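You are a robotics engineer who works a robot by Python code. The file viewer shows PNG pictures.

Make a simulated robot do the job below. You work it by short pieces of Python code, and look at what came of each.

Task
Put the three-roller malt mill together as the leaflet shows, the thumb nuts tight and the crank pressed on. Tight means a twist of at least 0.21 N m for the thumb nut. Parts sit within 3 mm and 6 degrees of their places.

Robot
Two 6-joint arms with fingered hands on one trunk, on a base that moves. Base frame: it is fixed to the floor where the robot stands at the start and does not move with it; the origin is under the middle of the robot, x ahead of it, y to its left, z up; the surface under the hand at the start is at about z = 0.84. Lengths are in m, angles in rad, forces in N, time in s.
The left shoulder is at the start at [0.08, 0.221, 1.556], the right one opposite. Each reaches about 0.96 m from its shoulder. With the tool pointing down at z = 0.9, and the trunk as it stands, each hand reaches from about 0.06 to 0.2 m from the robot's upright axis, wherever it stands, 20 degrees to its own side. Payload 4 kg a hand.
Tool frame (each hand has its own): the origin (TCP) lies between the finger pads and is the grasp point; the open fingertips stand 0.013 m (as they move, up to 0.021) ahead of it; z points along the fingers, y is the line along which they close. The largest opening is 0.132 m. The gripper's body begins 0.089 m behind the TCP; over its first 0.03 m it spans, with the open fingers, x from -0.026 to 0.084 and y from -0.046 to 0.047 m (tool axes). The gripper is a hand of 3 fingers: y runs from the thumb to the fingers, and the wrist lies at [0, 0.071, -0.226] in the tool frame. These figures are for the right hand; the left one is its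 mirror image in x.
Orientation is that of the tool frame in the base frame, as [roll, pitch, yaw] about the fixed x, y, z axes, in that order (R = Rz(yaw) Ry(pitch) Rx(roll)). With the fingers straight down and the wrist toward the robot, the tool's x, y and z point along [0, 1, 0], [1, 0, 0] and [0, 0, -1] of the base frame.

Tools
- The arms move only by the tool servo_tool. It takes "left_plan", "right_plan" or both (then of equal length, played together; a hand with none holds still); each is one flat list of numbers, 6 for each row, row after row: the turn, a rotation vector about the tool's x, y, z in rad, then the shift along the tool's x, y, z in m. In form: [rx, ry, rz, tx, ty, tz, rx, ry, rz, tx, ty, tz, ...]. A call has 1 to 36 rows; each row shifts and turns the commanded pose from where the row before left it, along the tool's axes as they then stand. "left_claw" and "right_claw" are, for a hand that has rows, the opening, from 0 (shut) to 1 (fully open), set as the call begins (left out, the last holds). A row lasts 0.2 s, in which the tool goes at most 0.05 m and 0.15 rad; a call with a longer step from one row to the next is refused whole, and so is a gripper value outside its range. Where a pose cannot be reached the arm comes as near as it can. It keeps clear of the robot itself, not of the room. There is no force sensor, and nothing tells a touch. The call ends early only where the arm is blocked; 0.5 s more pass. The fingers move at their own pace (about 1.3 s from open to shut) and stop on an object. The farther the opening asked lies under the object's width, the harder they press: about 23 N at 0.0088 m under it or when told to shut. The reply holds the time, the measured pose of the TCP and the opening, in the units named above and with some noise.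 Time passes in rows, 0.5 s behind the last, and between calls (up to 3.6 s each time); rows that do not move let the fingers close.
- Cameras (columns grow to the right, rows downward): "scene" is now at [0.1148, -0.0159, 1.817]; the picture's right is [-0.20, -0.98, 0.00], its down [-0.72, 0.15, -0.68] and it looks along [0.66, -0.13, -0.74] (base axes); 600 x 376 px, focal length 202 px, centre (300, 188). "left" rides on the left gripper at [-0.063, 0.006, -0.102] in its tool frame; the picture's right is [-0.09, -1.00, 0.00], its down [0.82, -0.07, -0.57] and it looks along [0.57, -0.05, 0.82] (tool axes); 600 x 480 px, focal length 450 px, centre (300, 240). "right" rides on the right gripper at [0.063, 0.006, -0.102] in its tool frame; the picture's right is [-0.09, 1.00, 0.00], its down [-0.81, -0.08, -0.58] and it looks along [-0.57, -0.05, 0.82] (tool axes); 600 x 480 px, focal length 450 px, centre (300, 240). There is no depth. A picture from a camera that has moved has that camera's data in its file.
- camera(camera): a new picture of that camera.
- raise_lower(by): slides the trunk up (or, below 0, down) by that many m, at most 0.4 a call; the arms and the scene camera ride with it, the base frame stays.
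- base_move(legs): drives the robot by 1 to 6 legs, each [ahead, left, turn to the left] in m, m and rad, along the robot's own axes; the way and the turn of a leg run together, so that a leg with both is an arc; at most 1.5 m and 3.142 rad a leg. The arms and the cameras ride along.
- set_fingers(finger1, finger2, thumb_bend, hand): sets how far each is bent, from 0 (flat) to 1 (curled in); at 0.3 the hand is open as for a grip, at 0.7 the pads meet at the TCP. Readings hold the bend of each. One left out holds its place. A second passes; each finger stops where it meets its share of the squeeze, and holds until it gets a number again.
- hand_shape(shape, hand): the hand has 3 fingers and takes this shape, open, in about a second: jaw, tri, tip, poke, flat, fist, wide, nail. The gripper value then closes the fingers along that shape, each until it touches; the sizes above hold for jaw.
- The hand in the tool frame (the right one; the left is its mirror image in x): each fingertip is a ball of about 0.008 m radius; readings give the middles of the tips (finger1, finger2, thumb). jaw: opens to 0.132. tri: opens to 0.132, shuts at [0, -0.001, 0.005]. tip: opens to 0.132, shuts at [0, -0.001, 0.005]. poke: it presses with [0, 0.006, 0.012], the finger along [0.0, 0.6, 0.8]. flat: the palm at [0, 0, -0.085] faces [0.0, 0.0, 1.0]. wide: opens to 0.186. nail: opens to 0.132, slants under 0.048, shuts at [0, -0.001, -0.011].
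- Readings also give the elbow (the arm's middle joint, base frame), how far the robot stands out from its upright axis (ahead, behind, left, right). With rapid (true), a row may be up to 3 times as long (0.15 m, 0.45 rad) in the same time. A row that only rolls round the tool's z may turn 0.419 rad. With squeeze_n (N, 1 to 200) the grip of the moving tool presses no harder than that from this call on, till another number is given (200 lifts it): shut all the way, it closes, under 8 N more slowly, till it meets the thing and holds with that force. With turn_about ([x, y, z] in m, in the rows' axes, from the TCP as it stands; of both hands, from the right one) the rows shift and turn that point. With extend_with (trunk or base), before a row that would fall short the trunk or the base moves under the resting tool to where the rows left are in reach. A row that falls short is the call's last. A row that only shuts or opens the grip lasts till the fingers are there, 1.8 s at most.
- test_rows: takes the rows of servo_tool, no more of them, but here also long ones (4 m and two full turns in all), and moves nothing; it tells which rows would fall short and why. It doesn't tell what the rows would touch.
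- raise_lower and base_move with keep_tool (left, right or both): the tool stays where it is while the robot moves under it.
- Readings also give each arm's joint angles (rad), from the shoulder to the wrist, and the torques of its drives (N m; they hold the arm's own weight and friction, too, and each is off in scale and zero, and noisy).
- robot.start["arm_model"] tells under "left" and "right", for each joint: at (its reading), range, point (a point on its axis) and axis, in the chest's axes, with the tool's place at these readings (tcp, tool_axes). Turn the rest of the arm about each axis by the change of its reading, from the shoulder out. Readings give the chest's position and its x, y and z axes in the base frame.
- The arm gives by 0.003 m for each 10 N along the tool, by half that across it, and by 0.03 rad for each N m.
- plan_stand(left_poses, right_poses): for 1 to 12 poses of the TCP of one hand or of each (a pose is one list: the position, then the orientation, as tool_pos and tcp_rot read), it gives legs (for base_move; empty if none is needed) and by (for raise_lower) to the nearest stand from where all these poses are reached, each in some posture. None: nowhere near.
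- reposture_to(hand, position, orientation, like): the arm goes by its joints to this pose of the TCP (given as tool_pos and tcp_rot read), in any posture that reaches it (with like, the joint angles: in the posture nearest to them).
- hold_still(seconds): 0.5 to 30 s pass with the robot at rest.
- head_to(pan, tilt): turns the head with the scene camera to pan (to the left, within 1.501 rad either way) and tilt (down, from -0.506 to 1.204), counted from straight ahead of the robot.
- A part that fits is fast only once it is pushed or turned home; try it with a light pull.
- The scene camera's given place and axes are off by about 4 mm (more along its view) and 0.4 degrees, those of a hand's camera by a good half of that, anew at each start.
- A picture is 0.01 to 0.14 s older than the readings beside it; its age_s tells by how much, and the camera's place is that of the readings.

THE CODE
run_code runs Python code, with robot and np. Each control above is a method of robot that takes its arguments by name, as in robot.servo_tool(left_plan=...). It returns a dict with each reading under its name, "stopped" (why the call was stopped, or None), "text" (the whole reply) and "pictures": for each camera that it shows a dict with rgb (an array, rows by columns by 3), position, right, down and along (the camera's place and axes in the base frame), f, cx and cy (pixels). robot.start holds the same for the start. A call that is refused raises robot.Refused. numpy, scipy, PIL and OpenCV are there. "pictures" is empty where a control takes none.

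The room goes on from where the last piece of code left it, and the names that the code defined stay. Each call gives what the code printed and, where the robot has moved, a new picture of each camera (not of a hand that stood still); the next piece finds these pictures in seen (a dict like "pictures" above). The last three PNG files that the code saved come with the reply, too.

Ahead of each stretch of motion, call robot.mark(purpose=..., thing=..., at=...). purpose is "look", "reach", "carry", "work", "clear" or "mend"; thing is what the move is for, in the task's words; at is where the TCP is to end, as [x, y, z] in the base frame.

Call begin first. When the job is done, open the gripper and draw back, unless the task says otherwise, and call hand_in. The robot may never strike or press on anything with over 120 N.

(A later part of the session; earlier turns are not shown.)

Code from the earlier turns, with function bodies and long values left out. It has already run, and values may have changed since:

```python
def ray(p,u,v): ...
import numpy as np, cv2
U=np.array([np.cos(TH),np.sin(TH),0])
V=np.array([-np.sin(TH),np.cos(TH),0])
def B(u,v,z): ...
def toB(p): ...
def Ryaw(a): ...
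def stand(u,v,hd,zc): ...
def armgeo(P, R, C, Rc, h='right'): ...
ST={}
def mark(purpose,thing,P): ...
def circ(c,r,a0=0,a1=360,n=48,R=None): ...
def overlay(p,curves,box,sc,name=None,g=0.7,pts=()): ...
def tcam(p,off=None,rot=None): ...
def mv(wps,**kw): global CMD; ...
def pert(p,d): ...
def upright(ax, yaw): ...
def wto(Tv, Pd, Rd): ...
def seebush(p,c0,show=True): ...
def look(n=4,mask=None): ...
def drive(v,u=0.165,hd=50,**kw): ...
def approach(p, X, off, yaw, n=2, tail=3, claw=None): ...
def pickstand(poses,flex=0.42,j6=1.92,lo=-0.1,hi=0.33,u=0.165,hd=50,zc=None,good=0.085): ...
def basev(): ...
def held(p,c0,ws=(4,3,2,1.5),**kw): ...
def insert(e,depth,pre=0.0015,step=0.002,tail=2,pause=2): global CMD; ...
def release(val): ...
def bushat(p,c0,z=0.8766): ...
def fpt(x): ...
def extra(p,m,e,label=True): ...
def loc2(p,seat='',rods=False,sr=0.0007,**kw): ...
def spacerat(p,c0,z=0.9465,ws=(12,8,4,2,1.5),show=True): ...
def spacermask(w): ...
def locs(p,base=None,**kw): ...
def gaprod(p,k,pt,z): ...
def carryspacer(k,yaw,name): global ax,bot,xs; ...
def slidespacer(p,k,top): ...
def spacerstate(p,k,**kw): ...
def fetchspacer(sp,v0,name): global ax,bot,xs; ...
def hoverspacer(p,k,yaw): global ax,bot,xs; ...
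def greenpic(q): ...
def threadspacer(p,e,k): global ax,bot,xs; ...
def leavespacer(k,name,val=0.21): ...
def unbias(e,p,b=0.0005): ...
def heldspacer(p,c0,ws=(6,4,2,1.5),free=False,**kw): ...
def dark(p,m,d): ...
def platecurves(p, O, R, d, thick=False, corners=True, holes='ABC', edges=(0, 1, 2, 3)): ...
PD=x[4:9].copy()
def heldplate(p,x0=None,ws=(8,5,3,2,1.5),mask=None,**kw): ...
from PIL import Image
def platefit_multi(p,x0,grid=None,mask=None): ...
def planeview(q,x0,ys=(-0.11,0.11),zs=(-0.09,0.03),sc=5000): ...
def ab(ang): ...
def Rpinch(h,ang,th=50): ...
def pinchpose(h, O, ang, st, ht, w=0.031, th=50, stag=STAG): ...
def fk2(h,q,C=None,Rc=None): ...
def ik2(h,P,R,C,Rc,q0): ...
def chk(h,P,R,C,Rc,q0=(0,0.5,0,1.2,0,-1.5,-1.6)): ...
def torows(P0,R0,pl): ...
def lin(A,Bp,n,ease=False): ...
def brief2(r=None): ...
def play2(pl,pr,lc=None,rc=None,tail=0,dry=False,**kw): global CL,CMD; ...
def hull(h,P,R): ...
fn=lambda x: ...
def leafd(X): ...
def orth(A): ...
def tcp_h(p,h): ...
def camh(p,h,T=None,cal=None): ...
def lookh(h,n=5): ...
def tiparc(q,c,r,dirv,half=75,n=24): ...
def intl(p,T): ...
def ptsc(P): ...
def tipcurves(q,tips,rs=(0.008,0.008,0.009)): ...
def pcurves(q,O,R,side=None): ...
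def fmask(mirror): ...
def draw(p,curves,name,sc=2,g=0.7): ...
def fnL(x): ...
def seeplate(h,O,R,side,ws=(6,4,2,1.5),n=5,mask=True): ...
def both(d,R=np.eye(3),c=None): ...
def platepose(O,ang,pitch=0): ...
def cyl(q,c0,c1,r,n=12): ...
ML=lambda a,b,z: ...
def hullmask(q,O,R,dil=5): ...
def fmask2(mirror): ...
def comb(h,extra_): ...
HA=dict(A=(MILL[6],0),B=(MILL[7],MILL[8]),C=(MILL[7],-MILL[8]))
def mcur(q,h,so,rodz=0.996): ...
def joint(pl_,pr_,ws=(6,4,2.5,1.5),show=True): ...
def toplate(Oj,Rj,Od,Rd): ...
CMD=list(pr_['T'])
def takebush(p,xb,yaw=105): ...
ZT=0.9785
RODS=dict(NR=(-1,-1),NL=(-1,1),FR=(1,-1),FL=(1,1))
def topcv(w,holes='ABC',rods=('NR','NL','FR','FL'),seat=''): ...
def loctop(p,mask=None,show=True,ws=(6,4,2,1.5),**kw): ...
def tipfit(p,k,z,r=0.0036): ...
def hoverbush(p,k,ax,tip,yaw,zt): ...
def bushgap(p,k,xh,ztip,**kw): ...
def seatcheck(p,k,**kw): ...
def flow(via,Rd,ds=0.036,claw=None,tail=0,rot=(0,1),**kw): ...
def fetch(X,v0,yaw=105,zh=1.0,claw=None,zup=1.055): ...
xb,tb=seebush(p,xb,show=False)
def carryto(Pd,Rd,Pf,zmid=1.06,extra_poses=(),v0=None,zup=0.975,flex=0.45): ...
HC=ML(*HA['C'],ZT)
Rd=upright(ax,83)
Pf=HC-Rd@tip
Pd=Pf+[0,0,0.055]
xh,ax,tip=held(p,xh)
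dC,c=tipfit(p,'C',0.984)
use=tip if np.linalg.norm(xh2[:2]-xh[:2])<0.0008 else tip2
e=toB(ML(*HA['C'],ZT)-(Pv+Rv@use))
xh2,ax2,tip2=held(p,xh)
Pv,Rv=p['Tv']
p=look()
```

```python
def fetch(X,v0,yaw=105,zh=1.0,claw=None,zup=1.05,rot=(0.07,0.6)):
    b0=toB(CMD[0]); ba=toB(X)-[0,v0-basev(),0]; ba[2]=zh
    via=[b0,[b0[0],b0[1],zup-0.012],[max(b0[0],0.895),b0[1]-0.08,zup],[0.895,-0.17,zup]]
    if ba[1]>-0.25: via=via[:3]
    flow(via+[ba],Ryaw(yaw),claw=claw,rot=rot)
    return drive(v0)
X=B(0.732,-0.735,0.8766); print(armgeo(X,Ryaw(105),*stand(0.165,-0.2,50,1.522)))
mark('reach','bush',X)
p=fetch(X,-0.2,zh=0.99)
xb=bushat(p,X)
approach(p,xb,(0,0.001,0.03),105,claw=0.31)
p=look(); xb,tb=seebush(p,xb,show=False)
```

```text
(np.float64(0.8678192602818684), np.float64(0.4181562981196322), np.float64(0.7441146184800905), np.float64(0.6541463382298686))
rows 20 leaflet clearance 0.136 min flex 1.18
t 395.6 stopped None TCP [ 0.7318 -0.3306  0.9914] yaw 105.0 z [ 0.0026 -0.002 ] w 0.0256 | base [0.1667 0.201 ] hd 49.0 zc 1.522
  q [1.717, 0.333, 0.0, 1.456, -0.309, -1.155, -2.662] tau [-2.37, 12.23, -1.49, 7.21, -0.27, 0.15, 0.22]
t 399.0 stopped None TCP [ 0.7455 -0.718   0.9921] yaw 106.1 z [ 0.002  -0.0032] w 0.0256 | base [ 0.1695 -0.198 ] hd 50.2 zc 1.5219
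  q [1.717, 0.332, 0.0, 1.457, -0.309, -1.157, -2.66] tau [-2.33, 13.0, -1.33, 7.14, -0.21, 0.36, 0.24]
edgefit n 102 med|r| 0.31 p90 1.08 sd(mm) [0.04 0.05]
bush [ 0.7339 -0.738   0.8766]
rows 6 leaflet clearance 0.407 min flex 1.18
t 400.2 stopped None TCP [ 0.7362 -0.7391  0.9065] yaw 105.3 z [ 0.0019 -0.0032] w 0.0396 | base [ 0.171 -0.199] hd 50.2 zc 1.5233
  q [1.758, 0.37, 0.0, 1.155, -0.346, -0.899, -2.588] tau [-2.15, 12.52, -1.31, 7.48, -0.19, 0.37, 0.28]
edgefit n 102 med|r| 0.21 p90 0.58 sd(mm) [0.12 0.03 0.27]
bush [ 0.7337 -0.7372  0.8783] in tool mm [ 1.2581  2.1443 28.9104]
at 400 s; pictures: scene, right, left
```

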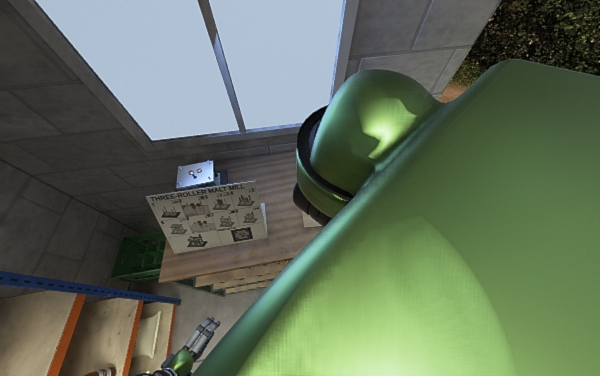

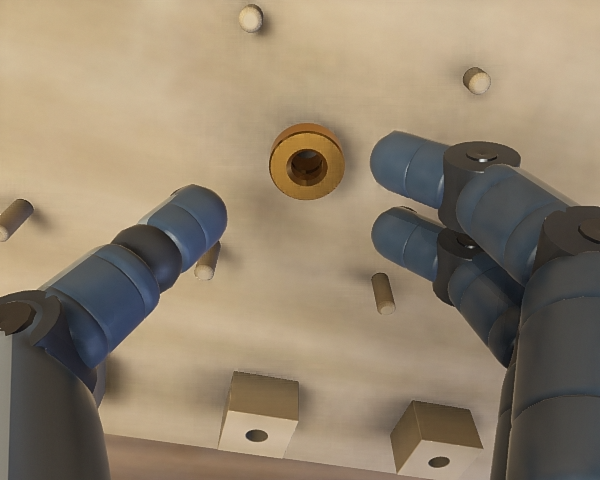

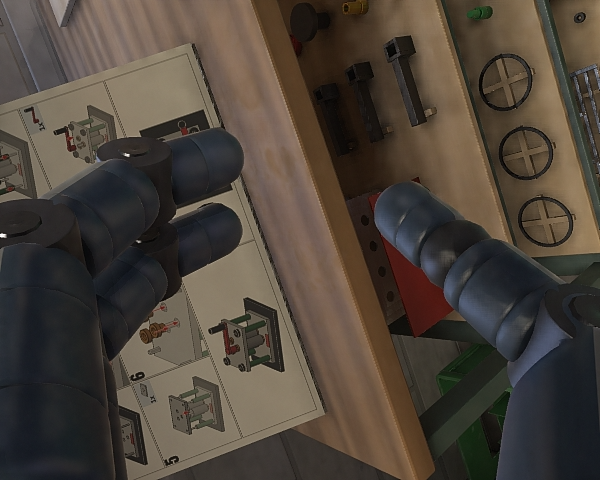

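```python
p,xh,ax,tip=takebush(p,xb)
assert abs(tip[2]-0.020)<0.003 and np.linalg.norm(ax[:2])<0.1
HAw=ML(*HA['A'],ZT); Rd=upright(ax*[0.5,0.5,1]/np.linalg.norm(ax*[0.5,0.5,1]),120); Pf=HAw-Rd@tip; Pd=Pf+[0,0,0.068]
mark('carry','bush',Pf-[0,0,0.005])
p=carryto(Pd,Rd,Pf-[0,0,0.012],zmid=1.065)
loctop(p,holes='A',seat='BC',show=False); xh,ax,tip=held(p,xh); dA,c=tipfit(p,'A',1.0147,0.004); draw(p,p['cv']+[c]+p['hcv'],'a.png',g=0.6);
```

```text
rows 5 leaflet clearance 0.413 min flex 1.08
t 401.3 stopped None TCP [ 0.7328 -0.7376  0.8794] yaw 104.6 z [0.002  0.0084] w 0.0396 | base [ 0.171  -0.1992] hd 50.2 zc 1.5233
  q [1.761, 0.384, 0.0, 1.056, -0.367, -0.826, -2.546] tau [-1.59, 12.55, -1.15, 6.88, -0.2, 0.31, 0.27]
edgefit n 102 med|r| 0.22 p90 0.68 sd(mm) [0.12 0.03 0.2 ]
bush [ 0.7335 -0.7375  0.8769] in tool mm [-1.0063 -0.375   2.091 ]
t 402.8 stopped None TCP [ 0.7329 -0.7376  0.8792] yaw 104.8 z [0.0005 0.0059] w 0.0152 | base [ 0.1712 -0.1993] hd 50.2 zc 1.5233
  q [1.761, 0.384, 0.0, 1.056, -0.367, -0.826, -2.546] tau [-2.0, 13.21, -1.44, 7.25, -0.06, 0.15, 0.17]
  tips [[0.0112, 0.0137, 0.0046], [-0.0123, 0.0184, 0.0049], [0.0, -0.0156, 0.004]] [0.66, 0.63, 0.66]
t 404.2 stopped None TCP [ 0.7327 -0.7404  0.8988] yaw 104.8 z [0.0005 0.0059] w 0.0153 | base [ 0.1712 -0.1993] hd 50.2 zc 1.5233
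  q [1.763, 0.374, 0.0, 1.127, -0.346, -0.883, -2.578] tau [-1.76, 13.61, -1.43, 7.49, -0.05, 0.29, 0.22]
edgefit n 58 med|r| 0.62 p90 1.64 sd(mm) [0.32 0.06 0.52 0.32 0.37]
held centre mm [ 0.8908  0.2177 -1.2204] tilt deg [  5.8844 -14.7273] shank end [-1.0342  5.0356 17.5234]
Traceback (most recent call last):
  File "code142", line 2, in <module>
    assert abs(tip[2]-0.020)<0.003 and np.linalg.norm(ax[:2])<0.1
           ^^^^^^^^^^^^^^^^^^^^^^^^^^^^^^^^^^^^^^^^^^^^^^^^^^^^^^
AssertionError
at 404 s; pictures: scene, right, a.png
```

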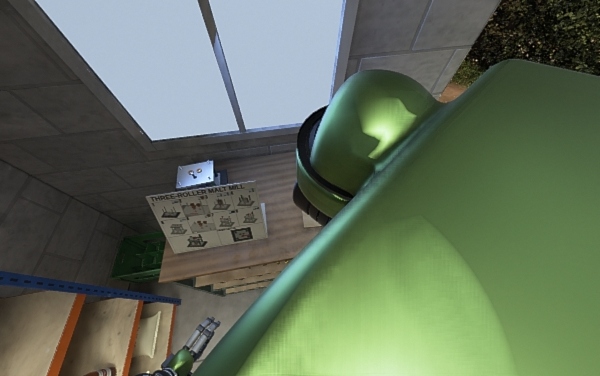

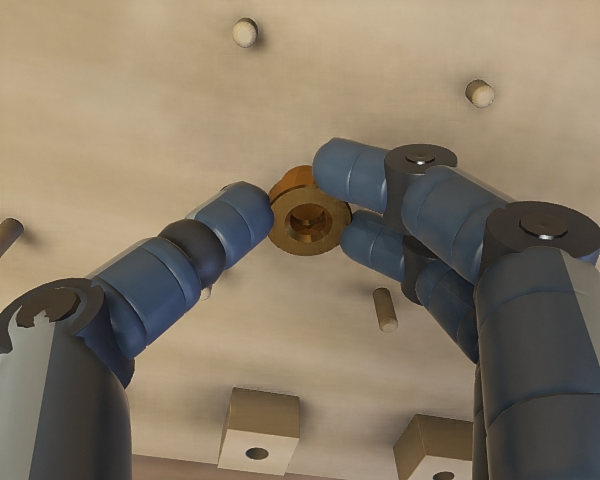

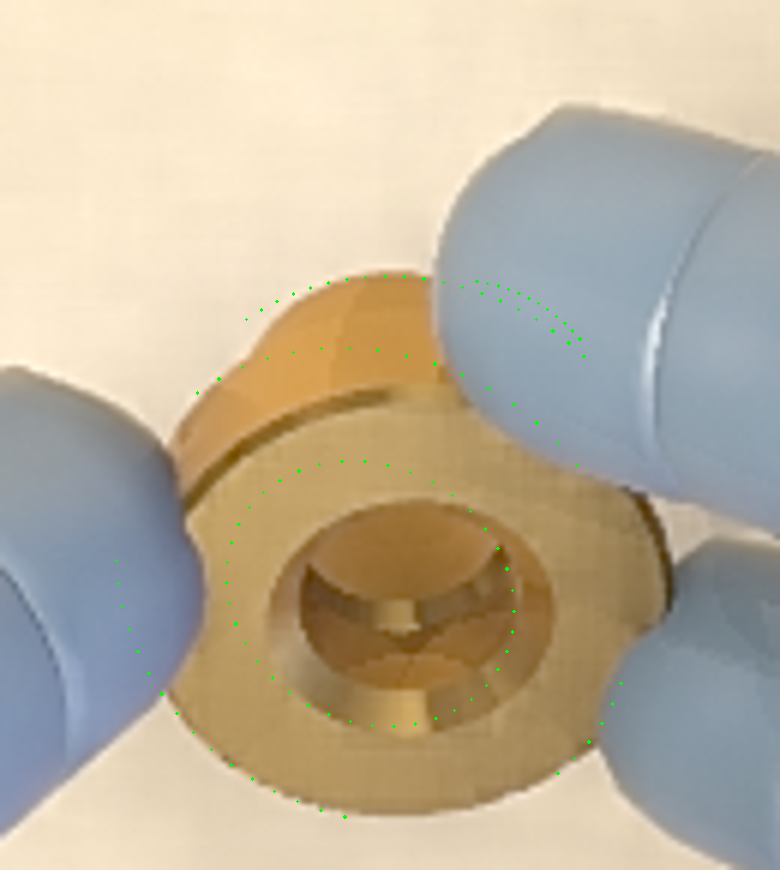

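```python
q=tcam(p); q.pop('mask',None)
o_,d_=ray(q,308.7,222.5); c0=o_+d_*(0.002-o_[2])/d_[2]; print(c0*1000)
for t0 in ((-5,3),(-8,3),(0,0)):
    xh,ax,tip=held(p,np.r_[c0,np.radians(t0)/50],ws=(6,4,3,2,1.5))
xh,ax,tip=held(p,np.r_[c0,np.radians((-5,3))/50],ws=(6,4,3,2,1.5)); overlay(tcam(p),p['hcv'],(240,120,370,265),6,'a.png',g=0.6); print(ST['r']['right_fingertips'])
```

```text
[-2.318   1.9781  2.    ]
edgefit n 108 med|r| 0.19 p90 0.76 sd(mm) [0.13 0.04 0.21 0.07 0.16]
held centre mm [-2.7184  1.8952  2.0526] tilt deg [-3.2957  2.457 ] shank end [-1.6025  1.0634 21.4513]
edgefit n 108 med|r| 0.19 p90 0.64 sd(mm) [0.13 0.04 0.21 0.07 0.16]
held centre mm [-2.7272  1.8913  2.0649] tilt deg [-3.2965  2.4352] shank end [-1.6111  1.0668 21.4639]
edgefit n 108 med|r| 0.19 p90 0.64 sd(mm) [0.13 0.04 0.21 0.07 0.16]
held centre mm [-2.7288  1.8932  2.0689] tilt deg [-3.2959  2.463 ] shank end [-1.6129  1.0593 21.4675]
edgefit n 108 med|r| 0.19 p90 0.76 sd(mm) [0.13 0.04 0.21 0.07 0.16]
held centre mm [-2.7184  1.8952  2.0526] tilt deg [-3.2957  2.457 ] shank end [-1.6025  1.0634 21.4513]
[[0.0122, 0.0139, 0.0049], [-0.0123, 0.0184, 0.0049], [0.0, -0.0156, 0.004]]
at 404 s; pictures: a.png
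```

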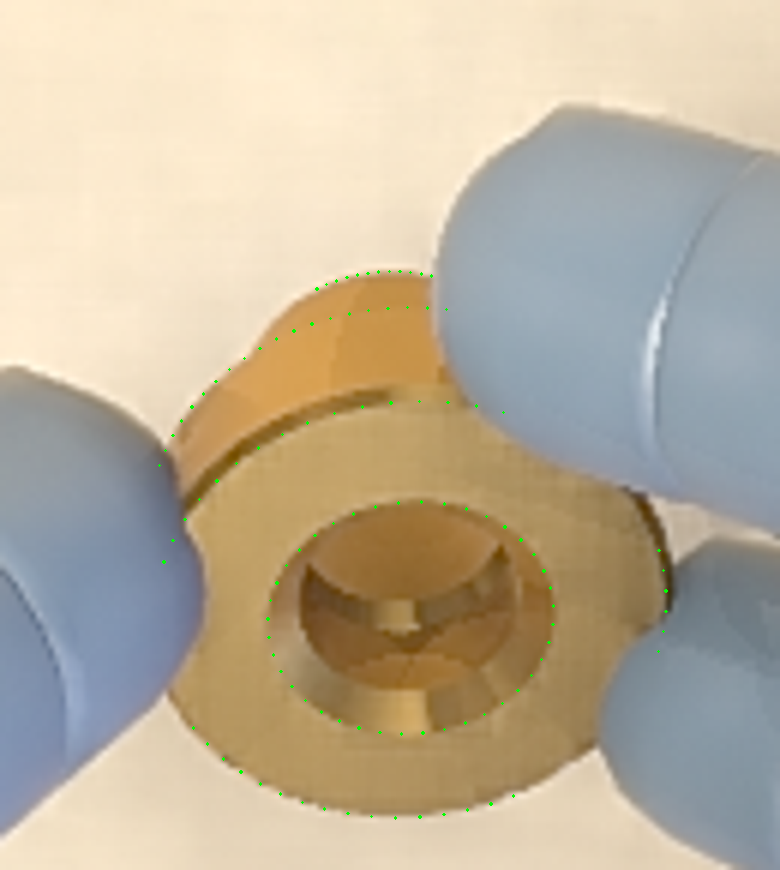

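```python
HAw=ML(*HA['A'],ZT); Rd=upright(ax,120); Pf=HAw-Rd@tip; Pd=Pf+[0,0,0.066]
mark('carry','bush',Pf-[0,0,0.005])
p=carryto(Pd,Rd,Pf-[0,0,0.012],zmid=1.065)
loctop(p,holes='A',seat='BC',show=False); xh,ax,tip=held(p,xh,ws=(6,4,3,2,1.5)); dA,c=tipfit(p,'A',1.0147,0.004); draw(p,p['cv']+[c]+p['hcv'],'a.png',g=0.6);
```

```text
stand [-0.07   0.469  0.144  1.686]
rows 31 leaflet clearance 0.153 min flex 1.01
t 411.3 stopped None TCP [0.8986 0.0887 1.0668] yaw 120.1 z [0.0307 0.0668] w 0.0149 | base [ 0.1708 -0.1959] hd 50.2 zc 1.5221
  q [0.154, 0.719, 0.0, 1.051, -0.674, -1.803, -1.497] tau [-1.23, 17.24, -1.5, 6.81, -0.32, -0.1, 0.27]
t 413.4 stopped None TCP [0.8924 0.2105 1.0666] yaw 120.1 z [0.0307 0.0668] w 0.0149 | base [ 0.1631 -0.0743] hd 50.2 zc 1.5226
  q [0.154, 0.719, 0.0, 1.052, -0.674, -1.803, -1.497] tau [-1.93, 17.64, -1.75, 7.21, -0.29, -0.11, 0.21]
edgefit n 173 med|r| 0.19 p90 0.53 sd(mm) [0.09 0.12 0.09 0.37 0.35 0.19]
locate d(mm,bench) [0.0645 0.3142 0.4018] rot [0.0022 0.0016 0.0014]
edgefit n 99 med|r| 0.08 p90 0.46 sd(mm) [0.13 0.03 0.22 0.07 0.18]
held centre mm [-4.1731  1.6311  2.4531] tilt deg [-1.5987  1.648 ] shank end [-3.6309  1.0721 21.8861]
tip A offset bench mm [-0.6578  0.8859] r 4.531423443154917
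at 413 s; pictures: scene, right, left, a.png
```

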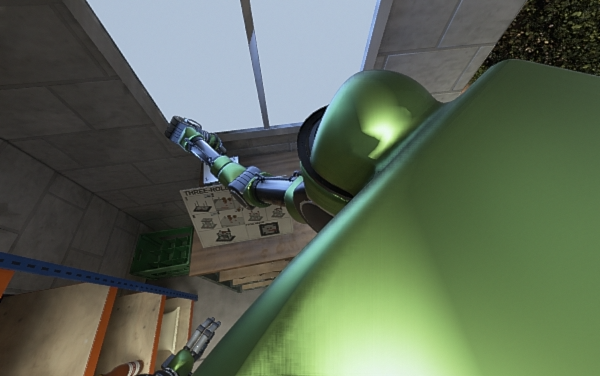

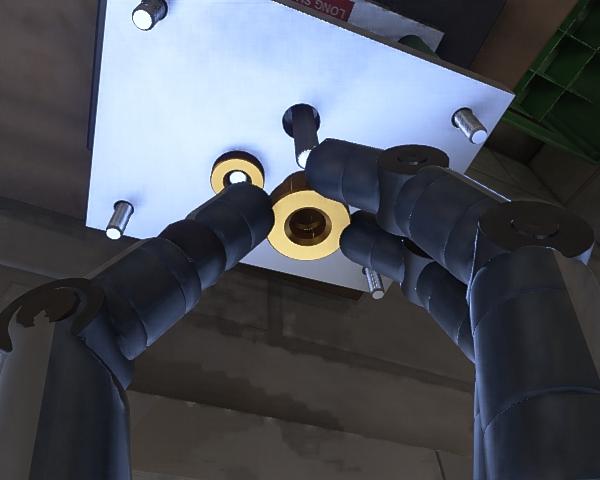

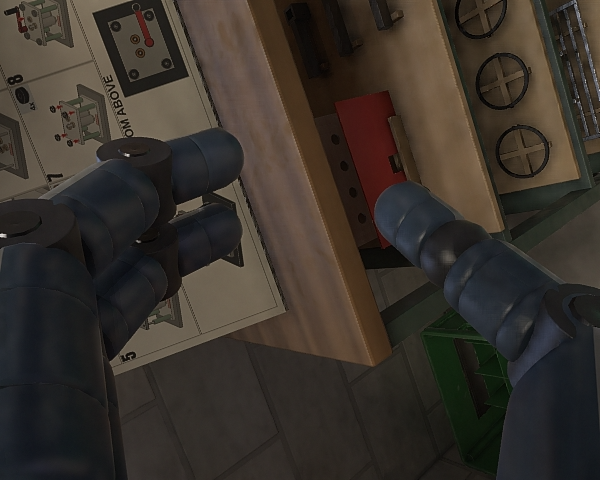

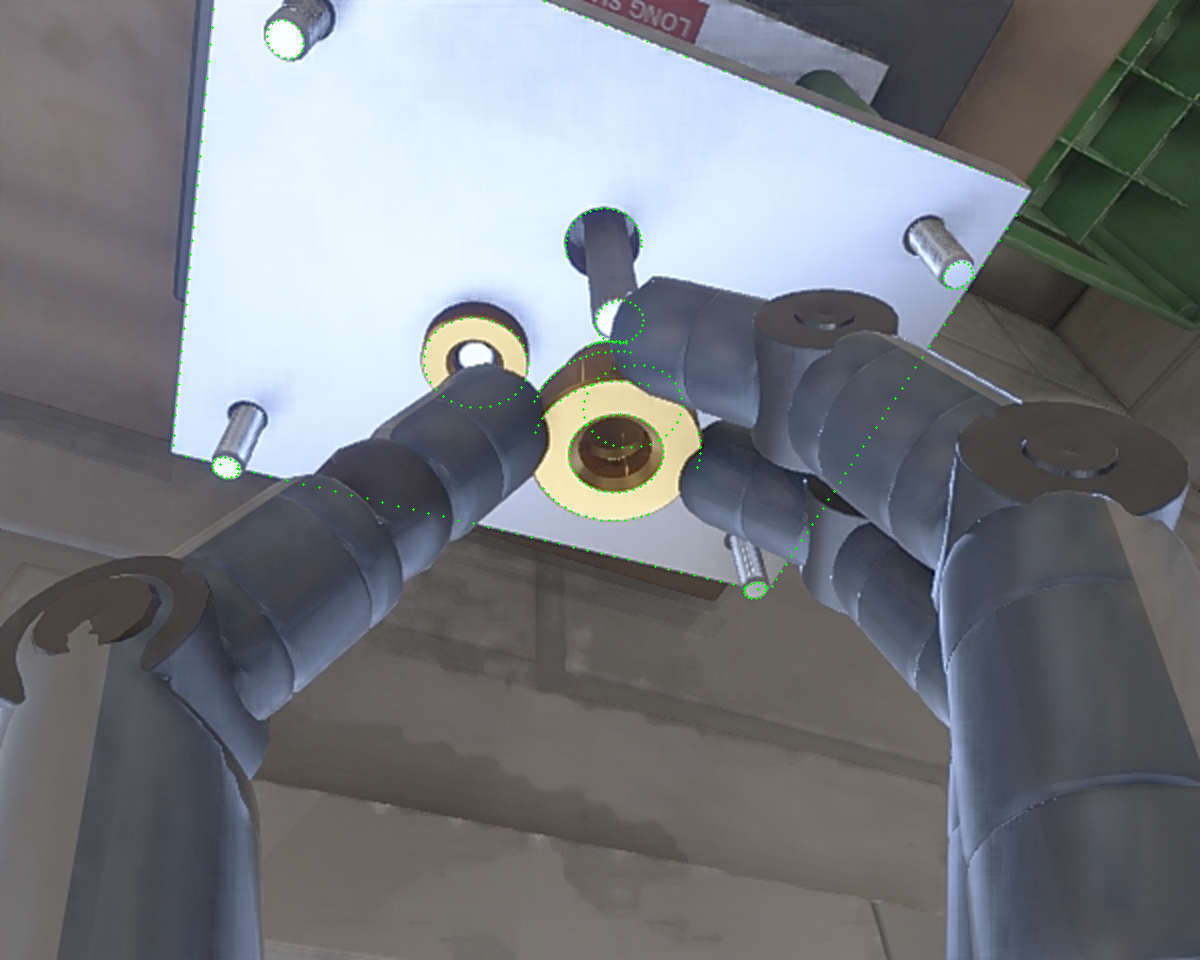

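```python
dA=B(-0.0005,0.0009,0); tip_=tip+[-0.0005,0,0]
Rd=upright(ax,120); Pd=ML(*HA['A'],1.0195)+dA-Rd@tip_; P1,R1=wto(p['Tv'],Pd,Rd)
mv([(np.r_[P1[:2],P1[2]+0.4*(CMD[0][2]-P1[2])],R1,0.012),(P1,R1,0.01)],tail=2)
p=look(); xh,ax,tip=held(p,xh,ws=(6,4,3,2,1.5)); loctop(p,show=False,holes='',seat=''); Pv,Rv=p['Tv']
e=toB(ML(*HA['A'],1.0147)+dA-(Pv+Rv@(tip+[-0.0002,0,0]))); print('gap to shaft end',e*1000)
draw(p,p['cv']+p['hcv'],'b.png',g=0.6)
assert np.abs(e[:2]).max()<0.003
P0,R0=CMD; a=P0+B(e[0],e[1],e[2]+0.002); b=P0+B(e[0],e[1],e[2]-0.010); c=b-dA*0.7+[0,0,-0.023]; d=c.copy(); d[2]=P0[2]+e[2]-(1.0147-ZT)-(tip[2]-0.015)
mark('work','bush',d)
r=mv([(a,R0),(a+[0,0,-1e-4],R0),(b,R0,0.0025),(c,R0,0.006),(d,R0,0.0025)],tail=1,check=False)
p=look(); xh2,ax2,tip2=held(p,xh,ws=(6,4,3,2,1.5)); loctop(p,holes='',seat='C'); Pv,Rv=p['Tv']; print('flange top vs hole', toB(Pv+Rv@xh2[:3]-ML(*HA['A'],ZT))*1000)
```

```text
rows 6 leaflet clearance 0.178 min flex 0.83
t 415.3 stopped None TCP [0.8976 0.2186 1.0401] yaw 120.1 z [0.012  0.0411] w 0.0149 | base [ 0.1652 -0.0713] hd 50.3 zc 1.5233
  q [0.148, 0.77, 0.0, 0.881, -0.67, -1.737, -1.438] tau [-1.1, 17.33, -1.39, 7.23, -0.44, -0.33, 0.2]
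edgefit n 97 med|r| 0.09 p90 0.42 sd(mm) [0.14 0.03 0.23 0.08 0.18]
held centre mm [-4.0733  1.6308  2.3496] tilt deg [-1.6734  1.8027] shank end [-3.5058  1.0195 21.7803]
edgefit n 160 med|r| 0.22 p90 0.60 sd(mm) [0.05 0.1  0.07 0.33 0.28 0.17]
locate d(mm,bench) [-0.3793 -0.2861 -0.6715] rot [0.0022 0.0016 0.0015]
gap to shaft end [ 0.0639 -0.8054 -3.8252]
t 418.6 stopped None TCP [0.8969 0.215  0.9973] yaw 119.9 z [0.0179 0.0432] w 0.0138 | base [ 0.1642 -0.0723] hd 50.3 zc 1.5234
  q [0.152, 0.785, 0.0, 0.724, -0.661, -1.62, -1.351] tau [-1.3, 14.69, -1.52, 5.33, -0.18, -0.1, 0.3]
edgefit n 96 med|r| 0.17 p90 1.03 sd(mm) [0.15 0.03 0.25 0.08 0.17]
held centre mm [-4.6579  1.4972 -1.3777] tilt deg [-4.1637  2.7382] shank end [-3.2499  0.5712 17.9978]
edgefit n 140 med|r| 0.19 p90 0.55 sd(mm) [0.03 0.07 0.09 0.3  0.3  0.18]
locate d(mm,bench) [-0.1419  0.7014 -0.3745] rot [0.0013 0.0015 0.0034]
flange top vs hole [-0.3328 -0.4085 20.0513]
at 419 s; pictures: scene, right, b.png, a.png
```

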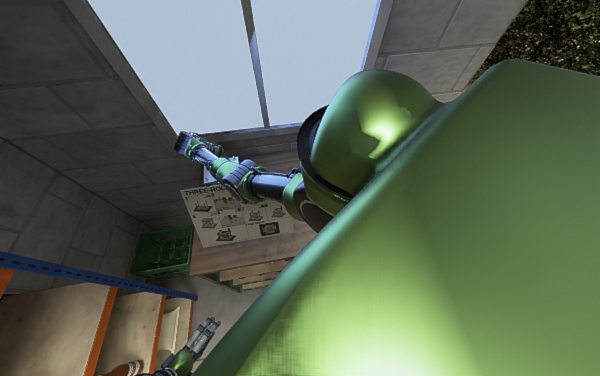

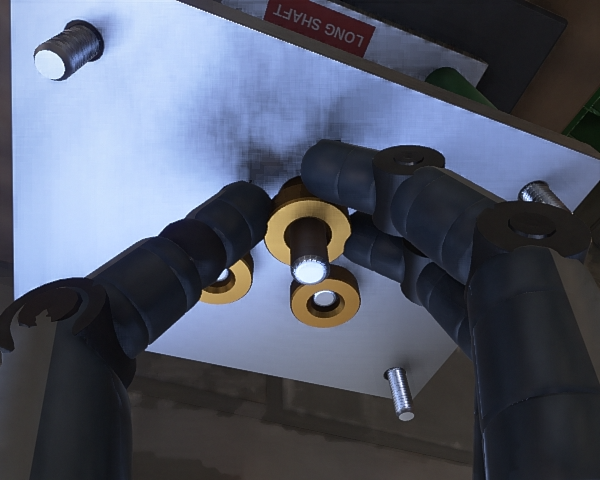

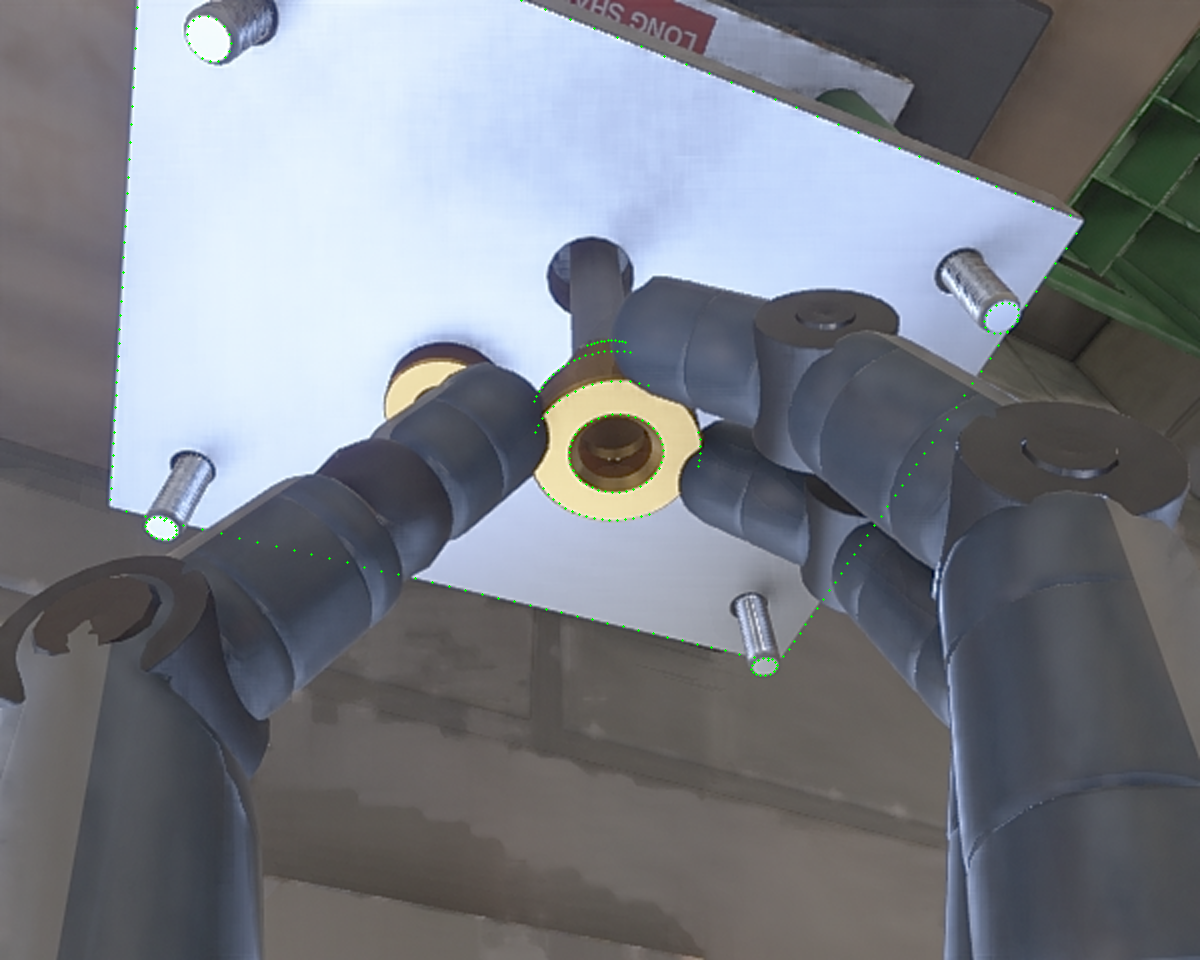

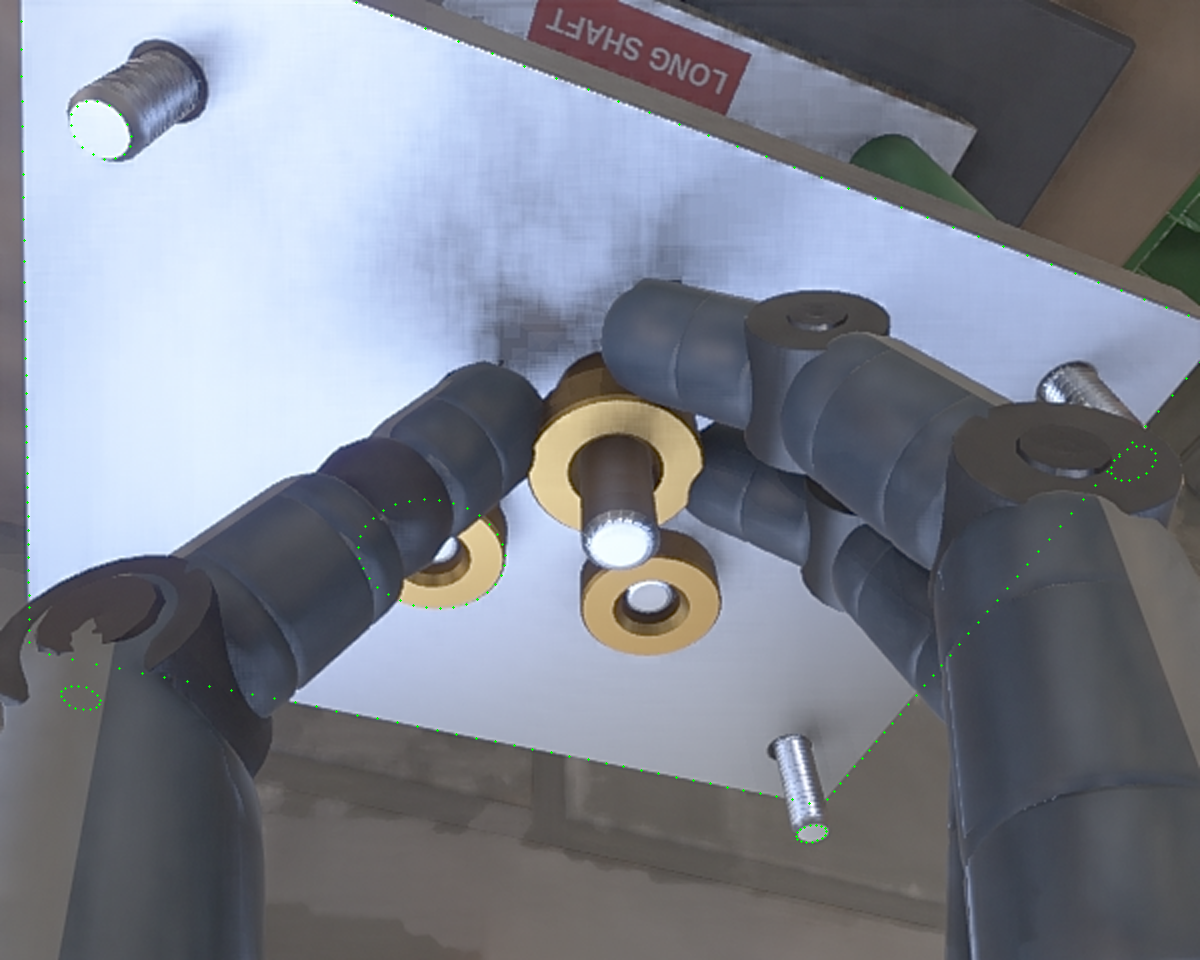

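```python
print('shank end vs hole',toB(Pv+Rv@tip2-ML(*HA['A'],ZT))*1000,'axis deg',np.degrees(toB(Rv@ax2)[:2]))
dA2,c=tipfit(p,'A',1.0147,0.004); w=pert(p,p['d']); w.pop('mask',None)
cv=[c,(w,circ(ML(*HA['A'],ZT),PD[2],n=60))]+p['hcv']
im=draw(p,cv,'a.png',sc=6,g=0.45); Image.fromarray(im[900:1800,1400:2300]).save('a.png')
print('cmd-read',toB(CMD[0]-p['T'][0])*1000)
```

```text
shank end vs hole [-0.7879 -1.083   0.6198] axis deg [1.3406 1.987 ]
tip A offset bench mm [-1.1615 -1.0251] r 3.983381656526497
cmd-read [ 0.0376 -0.0089 -3.3282]
at 419 s; pictures: a.png
```

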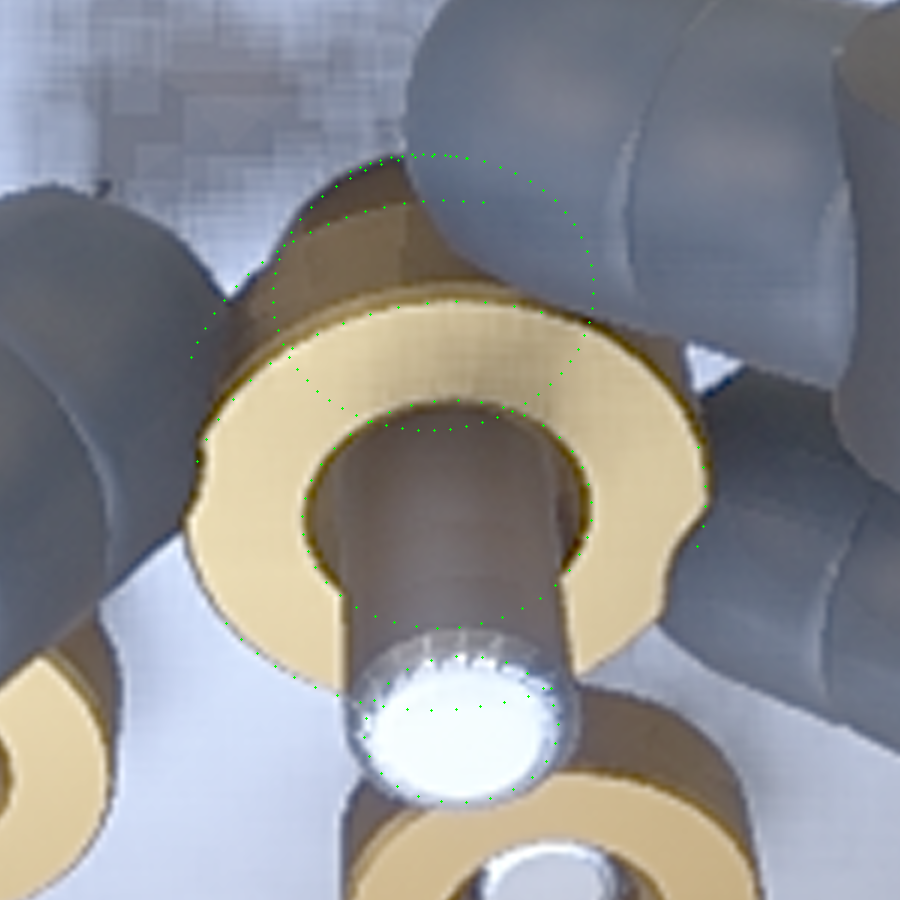

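```python
P0,R0=CMD; s_=B(0.0010,0.0012,0)
mark('work','bush',P0+s_)
r=mv([(P0+[0,0,0.0032]+s_*0.3,R0),(P0+[0,0,0.0032]+s_*1.15,R0),(P0+[0,0,0.0031]+s_*1.15,R0),(P0+s_+[0,0,-0.0005],R0,0.0013)],tail=1,check=False)
p=look(); xh2,ax2,tip2=held(p,xh2,ws=(6,4,3,2,1.5)); loctop(p,holes='',seat='C',show=False); Pv,Rv=p['Tv']; print('flange top vs hole', toB(Pv+Rv@xh2[:3]-ML(*HA['A'],ZT))*1000,'end',toB(Pv+Rv@tip2-ML(*HA['A'],ZT))*1000,'cmd-read',toB(CMD[0]-p['T'][0])*1000)
```

```text
t 420.2 stopped None TCP [0.8976 0.2163 0.993 ] yaw 120.1 z [0.0125 0.0402] w 0.0138 | base [ 0.1647 -0.0713] hd 50.3 zc 1.5233
  q [0.152, 0.792, 0.0, 0.703, -0.66, -1.611, -1.344] tau [-1.67, 17.86, -1.64, 6.51, -0.44, -0.15, 0.31]
edgefit n 96 med|r| 0.48 p90 1.43 sd(mm) [0.22 0.04 0.37 0.11 0.26]
held centre mm [-5.3799  1.545   0.2968] tilt deg [0.9897 1.1731] shank end [-5.7158  1.147  19.7385]
edgefit n 134 med|r| 0.20 p90 0.57 sd(mm) [0.03 0.07 0.11 0.29 0.37 0.19]
locate d(mm,bench) [-0.6606 -0.2582 -0.2148] rot [ 0.002  -0.0004  0.0026]
flange top vs hole [ 0.9268  0.2581 14.5211] end [ 1.6708  0.8806 -4.9033] cmd-read [-0.1128  0.0379  0.1991]
at 420 s; pictures: scene, right
```

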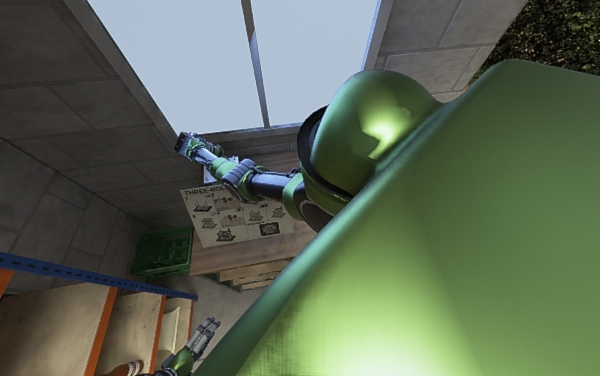

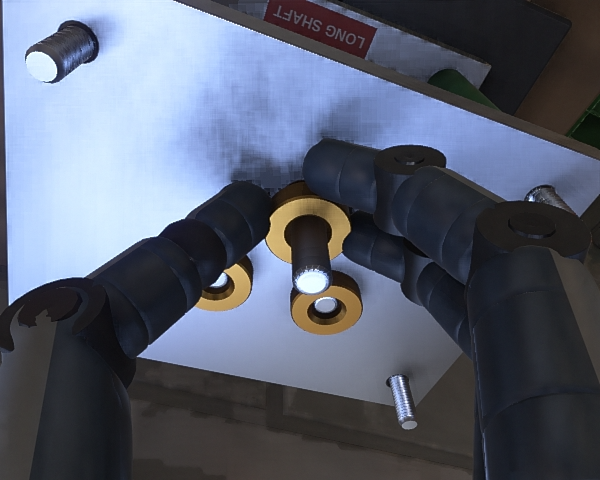

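```python
mark('clear','bush',CMD[0])
release(0.235)
p=look(); x=seatcheck(p,'A',holes='',seat='BC')
```

```text
t 421.4 stopped None TCP [0.8978 0.2163 0.9933] yaw 120.1 z [0.0125 0.0402] w 0.0307 | base [ 0.1646 -0.0713] hd 50.3 zc 1.5233
  q [0.152, 0.792, 0.0, 0.703, -0.661, -1.611, -1.344] tau [-1.57, 17.3, -1.11, 6.84, -0.4, -0.27, 0.26]
edgefit n 167 med|r| 0.20 p90 0.63 sd(mm) [0.03 0.05 0.08 0.29 0.33 0.17]
locate d(mm,bench) [-0.613  -0.2791 -0.3814] rot [ 0.0027 -0.0022  0.0032]
edgefit n 88 med|r| 0.21 p90 0.56 sd(mm) [0.14 0.05 0.26]
bush A vs hole, bench mm [-0.3269 -0.1872  8.3389]
edgefit n 88 med|r| 0.21 p90 0.77 sd(mm) [0.05]
  height if centred mm 7.689510199649252
at 421 s; pictures: scene, right, a.png
```

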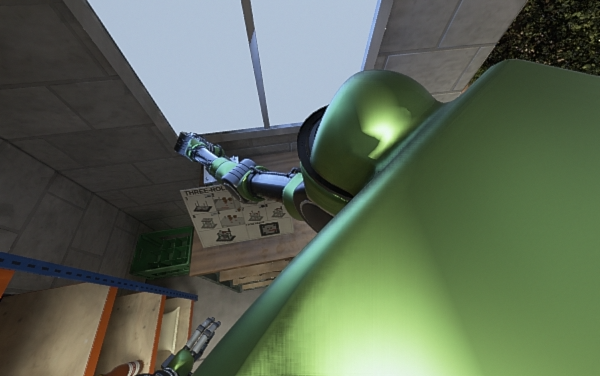

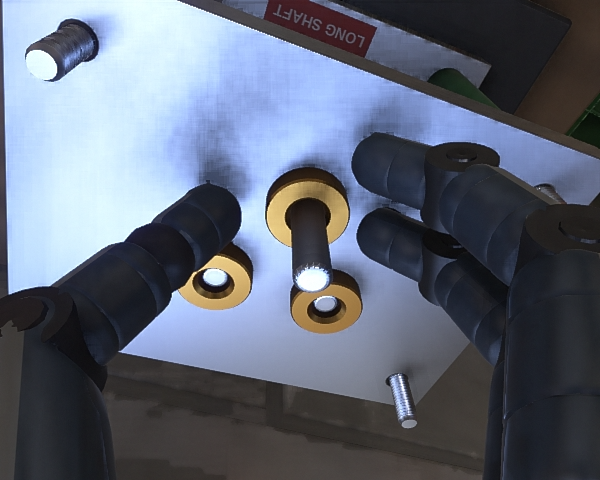

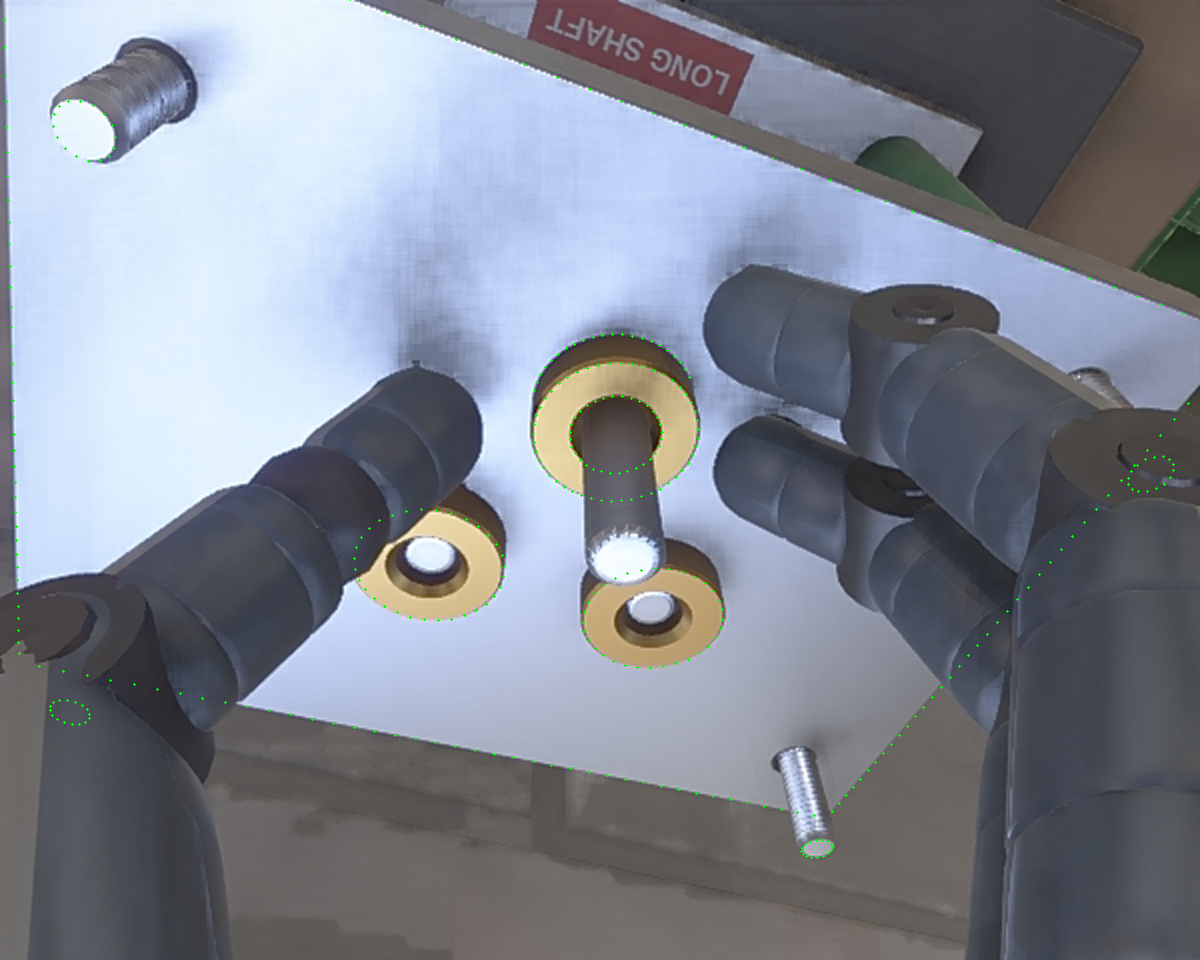

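```python
def yawrange(P,C,Rc,step=5,j6=1.96,flex=0.35):
    q=np.array([0.8,0.7,0,0.9,-0.3,-1.0,-2.6]); S=C+Rc@np.array([0.0747,-0.2208,0]); d0=np.degrees(np.arctan2((P-S)@V,(P-S)@U)); out=[]
    for y in np.arange(np.round(d0+185),d0-185,-step):
        g=armgeo(P,Ryaw(y),C,Rc)
        ok=g is not None and g[0]>flex and g[2]<j6+0.03 and g[1]>0.065 and abs(y-d0)<164
        out.append((y,ok))
    runs=[];cur=None
    for y,ok in out:
        if ok: cur=[y,y] if cur is None else [cur[0],y]
        elif cur: runs.append(cur); cur=None
    if cur: runs.append(cur)
    return runs,d0
for k,(a,b) in RODS.items():
    print(k,toB(ML(a*0.048,b*0.068,0)))
    for zc in (1.48,1.523,1.555,1.58):
        best=[]
        for v0 in np.arange(-0.15,0.3,0.025):
            rr=[yawrange(ML(a*0.048,b*0.068,z),*stand(0.167,v0,50,zc))[0] for z in (0.993,1.014)]
            if not rr[0] or not rr[1]: continue
            hi=min(rr[0][0][0],rr[1][0][0]); lo=max(rr[0][0][1],rr[1][0][1]); best.append((hi-lo,round(v0,3),hi,lo))
        best.sort(reverse=True); print('  ',zc,[tuple(float(x) for x in b_) for b_ in best[:4]])
```

```text
NR [0.8807 0.1503 0.    ]
   1.48 [(110.0, -0.125, 196.0, 86.0), (105.0, -0.1, 194.0, 89.0), (95.0, -0.05, 190.0, 95.0), (95.0, -0.075, 192.0, 97.0)]
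   1.523 [(120.0, -0.075, 192.0, 72.0), (110.0, -0.05, 190.0, 80.0), (105.0, -0.025, 188.0, 83.0), (105.0, -0.1, 194.0, 89.0)]
   1.555 [(125.0, -0.025, 188.0, 63.0), (115.0, -0.0, 185.0, 70.0), (115.0, -0.05, 190.0, 75.0), (110.0, 0.025, 183.0, 73.0)]
   1.58 [(130.0, -0.0, 185.0, 55.0), (125.0, 0.025, 183.0, 58.0), (120.0, 0.05, 180.0, 60.0), (115.0, 0.075, 178.0, 63.0)]
NL [0.8692 0.2859 0.    ]
   1.48 [(110.0, -0.0, 197.0, 87.0), (100.0, 0.025, 195.0, 95.0), (95.0, 0.05, 193.0, 98.0), (95.0, -0.025, 199.0, 104.0)]
   1.523 [(115.0, 0.05, 193.0, 78.0), (105.0, 0.075, 191.0, 86.0), (105.0, 0.025, 195.0, 90.0), (100.0, 0.125, 187.0, 87.0)]
   1.555 [(125.0, 0.075, 191.0, 66.0), (120.0, 0.1, 189.0, 69.0), (110.0, 0.125, 187.0, 77.0), (105.0, 0.175, 182.0, 77.0)]
   1.58 [(130.0, 0.125, 187.0, 57.0), (120.0, 0.15, 184.0, 64.0), (120.0, 0.1, 189.0, 69.0), (115.0, 0.175, 182.0, 67.0)]
FR [0.9764 0.1585 0.    ]
   1.48 [(115.0, 0.1, 174.0, 59.0), (105.0, 0.175, 167.0, 62.0), (105.0, 0.15, 169.0, 64.0), (105.0, 0.125, 171.0, 66.0)]
   1.523 [(110.0, 0.275, 157.0, 47.0), (110.0, 0.25, 159.0, 49.0), (110.0, 0.225, 162.0, 52.0), (110.0, 0.2, 164.0, 54.0)]
   1.555 [(95.0, 0.275, 157.0, 62.0), (95.0, 0.25, 159.0, 64.0), (95.0, 0.225, 162.0, 67.0), (95.0, 0.2, 164.0, 69.0)]
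   1.58 [(80.0, 0.275, 157.0, 77.0), (80.0, 0.25, 159.0, 79.0), (80.0, 0.225, 162.0, 82.0), (80.0, 0.2, 164.0, 84.0)]
FL [0.9648 0.294  0.    ]
   1.48 [(110.0, 0.2, 177.0, 67.0), (105.0, 0.225, 175.0, 70.0), (105.0, 0.175, 179.0, 74.0), (100.0, 0.275, 170.0, 70.0)]
   1.523 [(115.0, 0.275, 170.0, 55.0), (110.0, 0.25, 172.0, 62.0), (100.0, 0.225, 175.0, 75.0), (95.0, 0.2, 177.0, 82.0)]
   1.555 [(95.0, 0.275, 170.0, 75.0), (90.0, 0.25, 172.0, 82.0), (85.0, 0.225, 175.0, 90.0), (80.0, 0.2, 177.0, 97.0)]
   1.58 [(85.0, 0.275, 170.0, 85.0), (80.0, 0.25, 172.0, 92.0), (75.0, 0.225, 175.0, 100.0), (70.0, 0.2, 177.0, 107.0)]
at 421 s; pictures: none, as the robot has not moved
```

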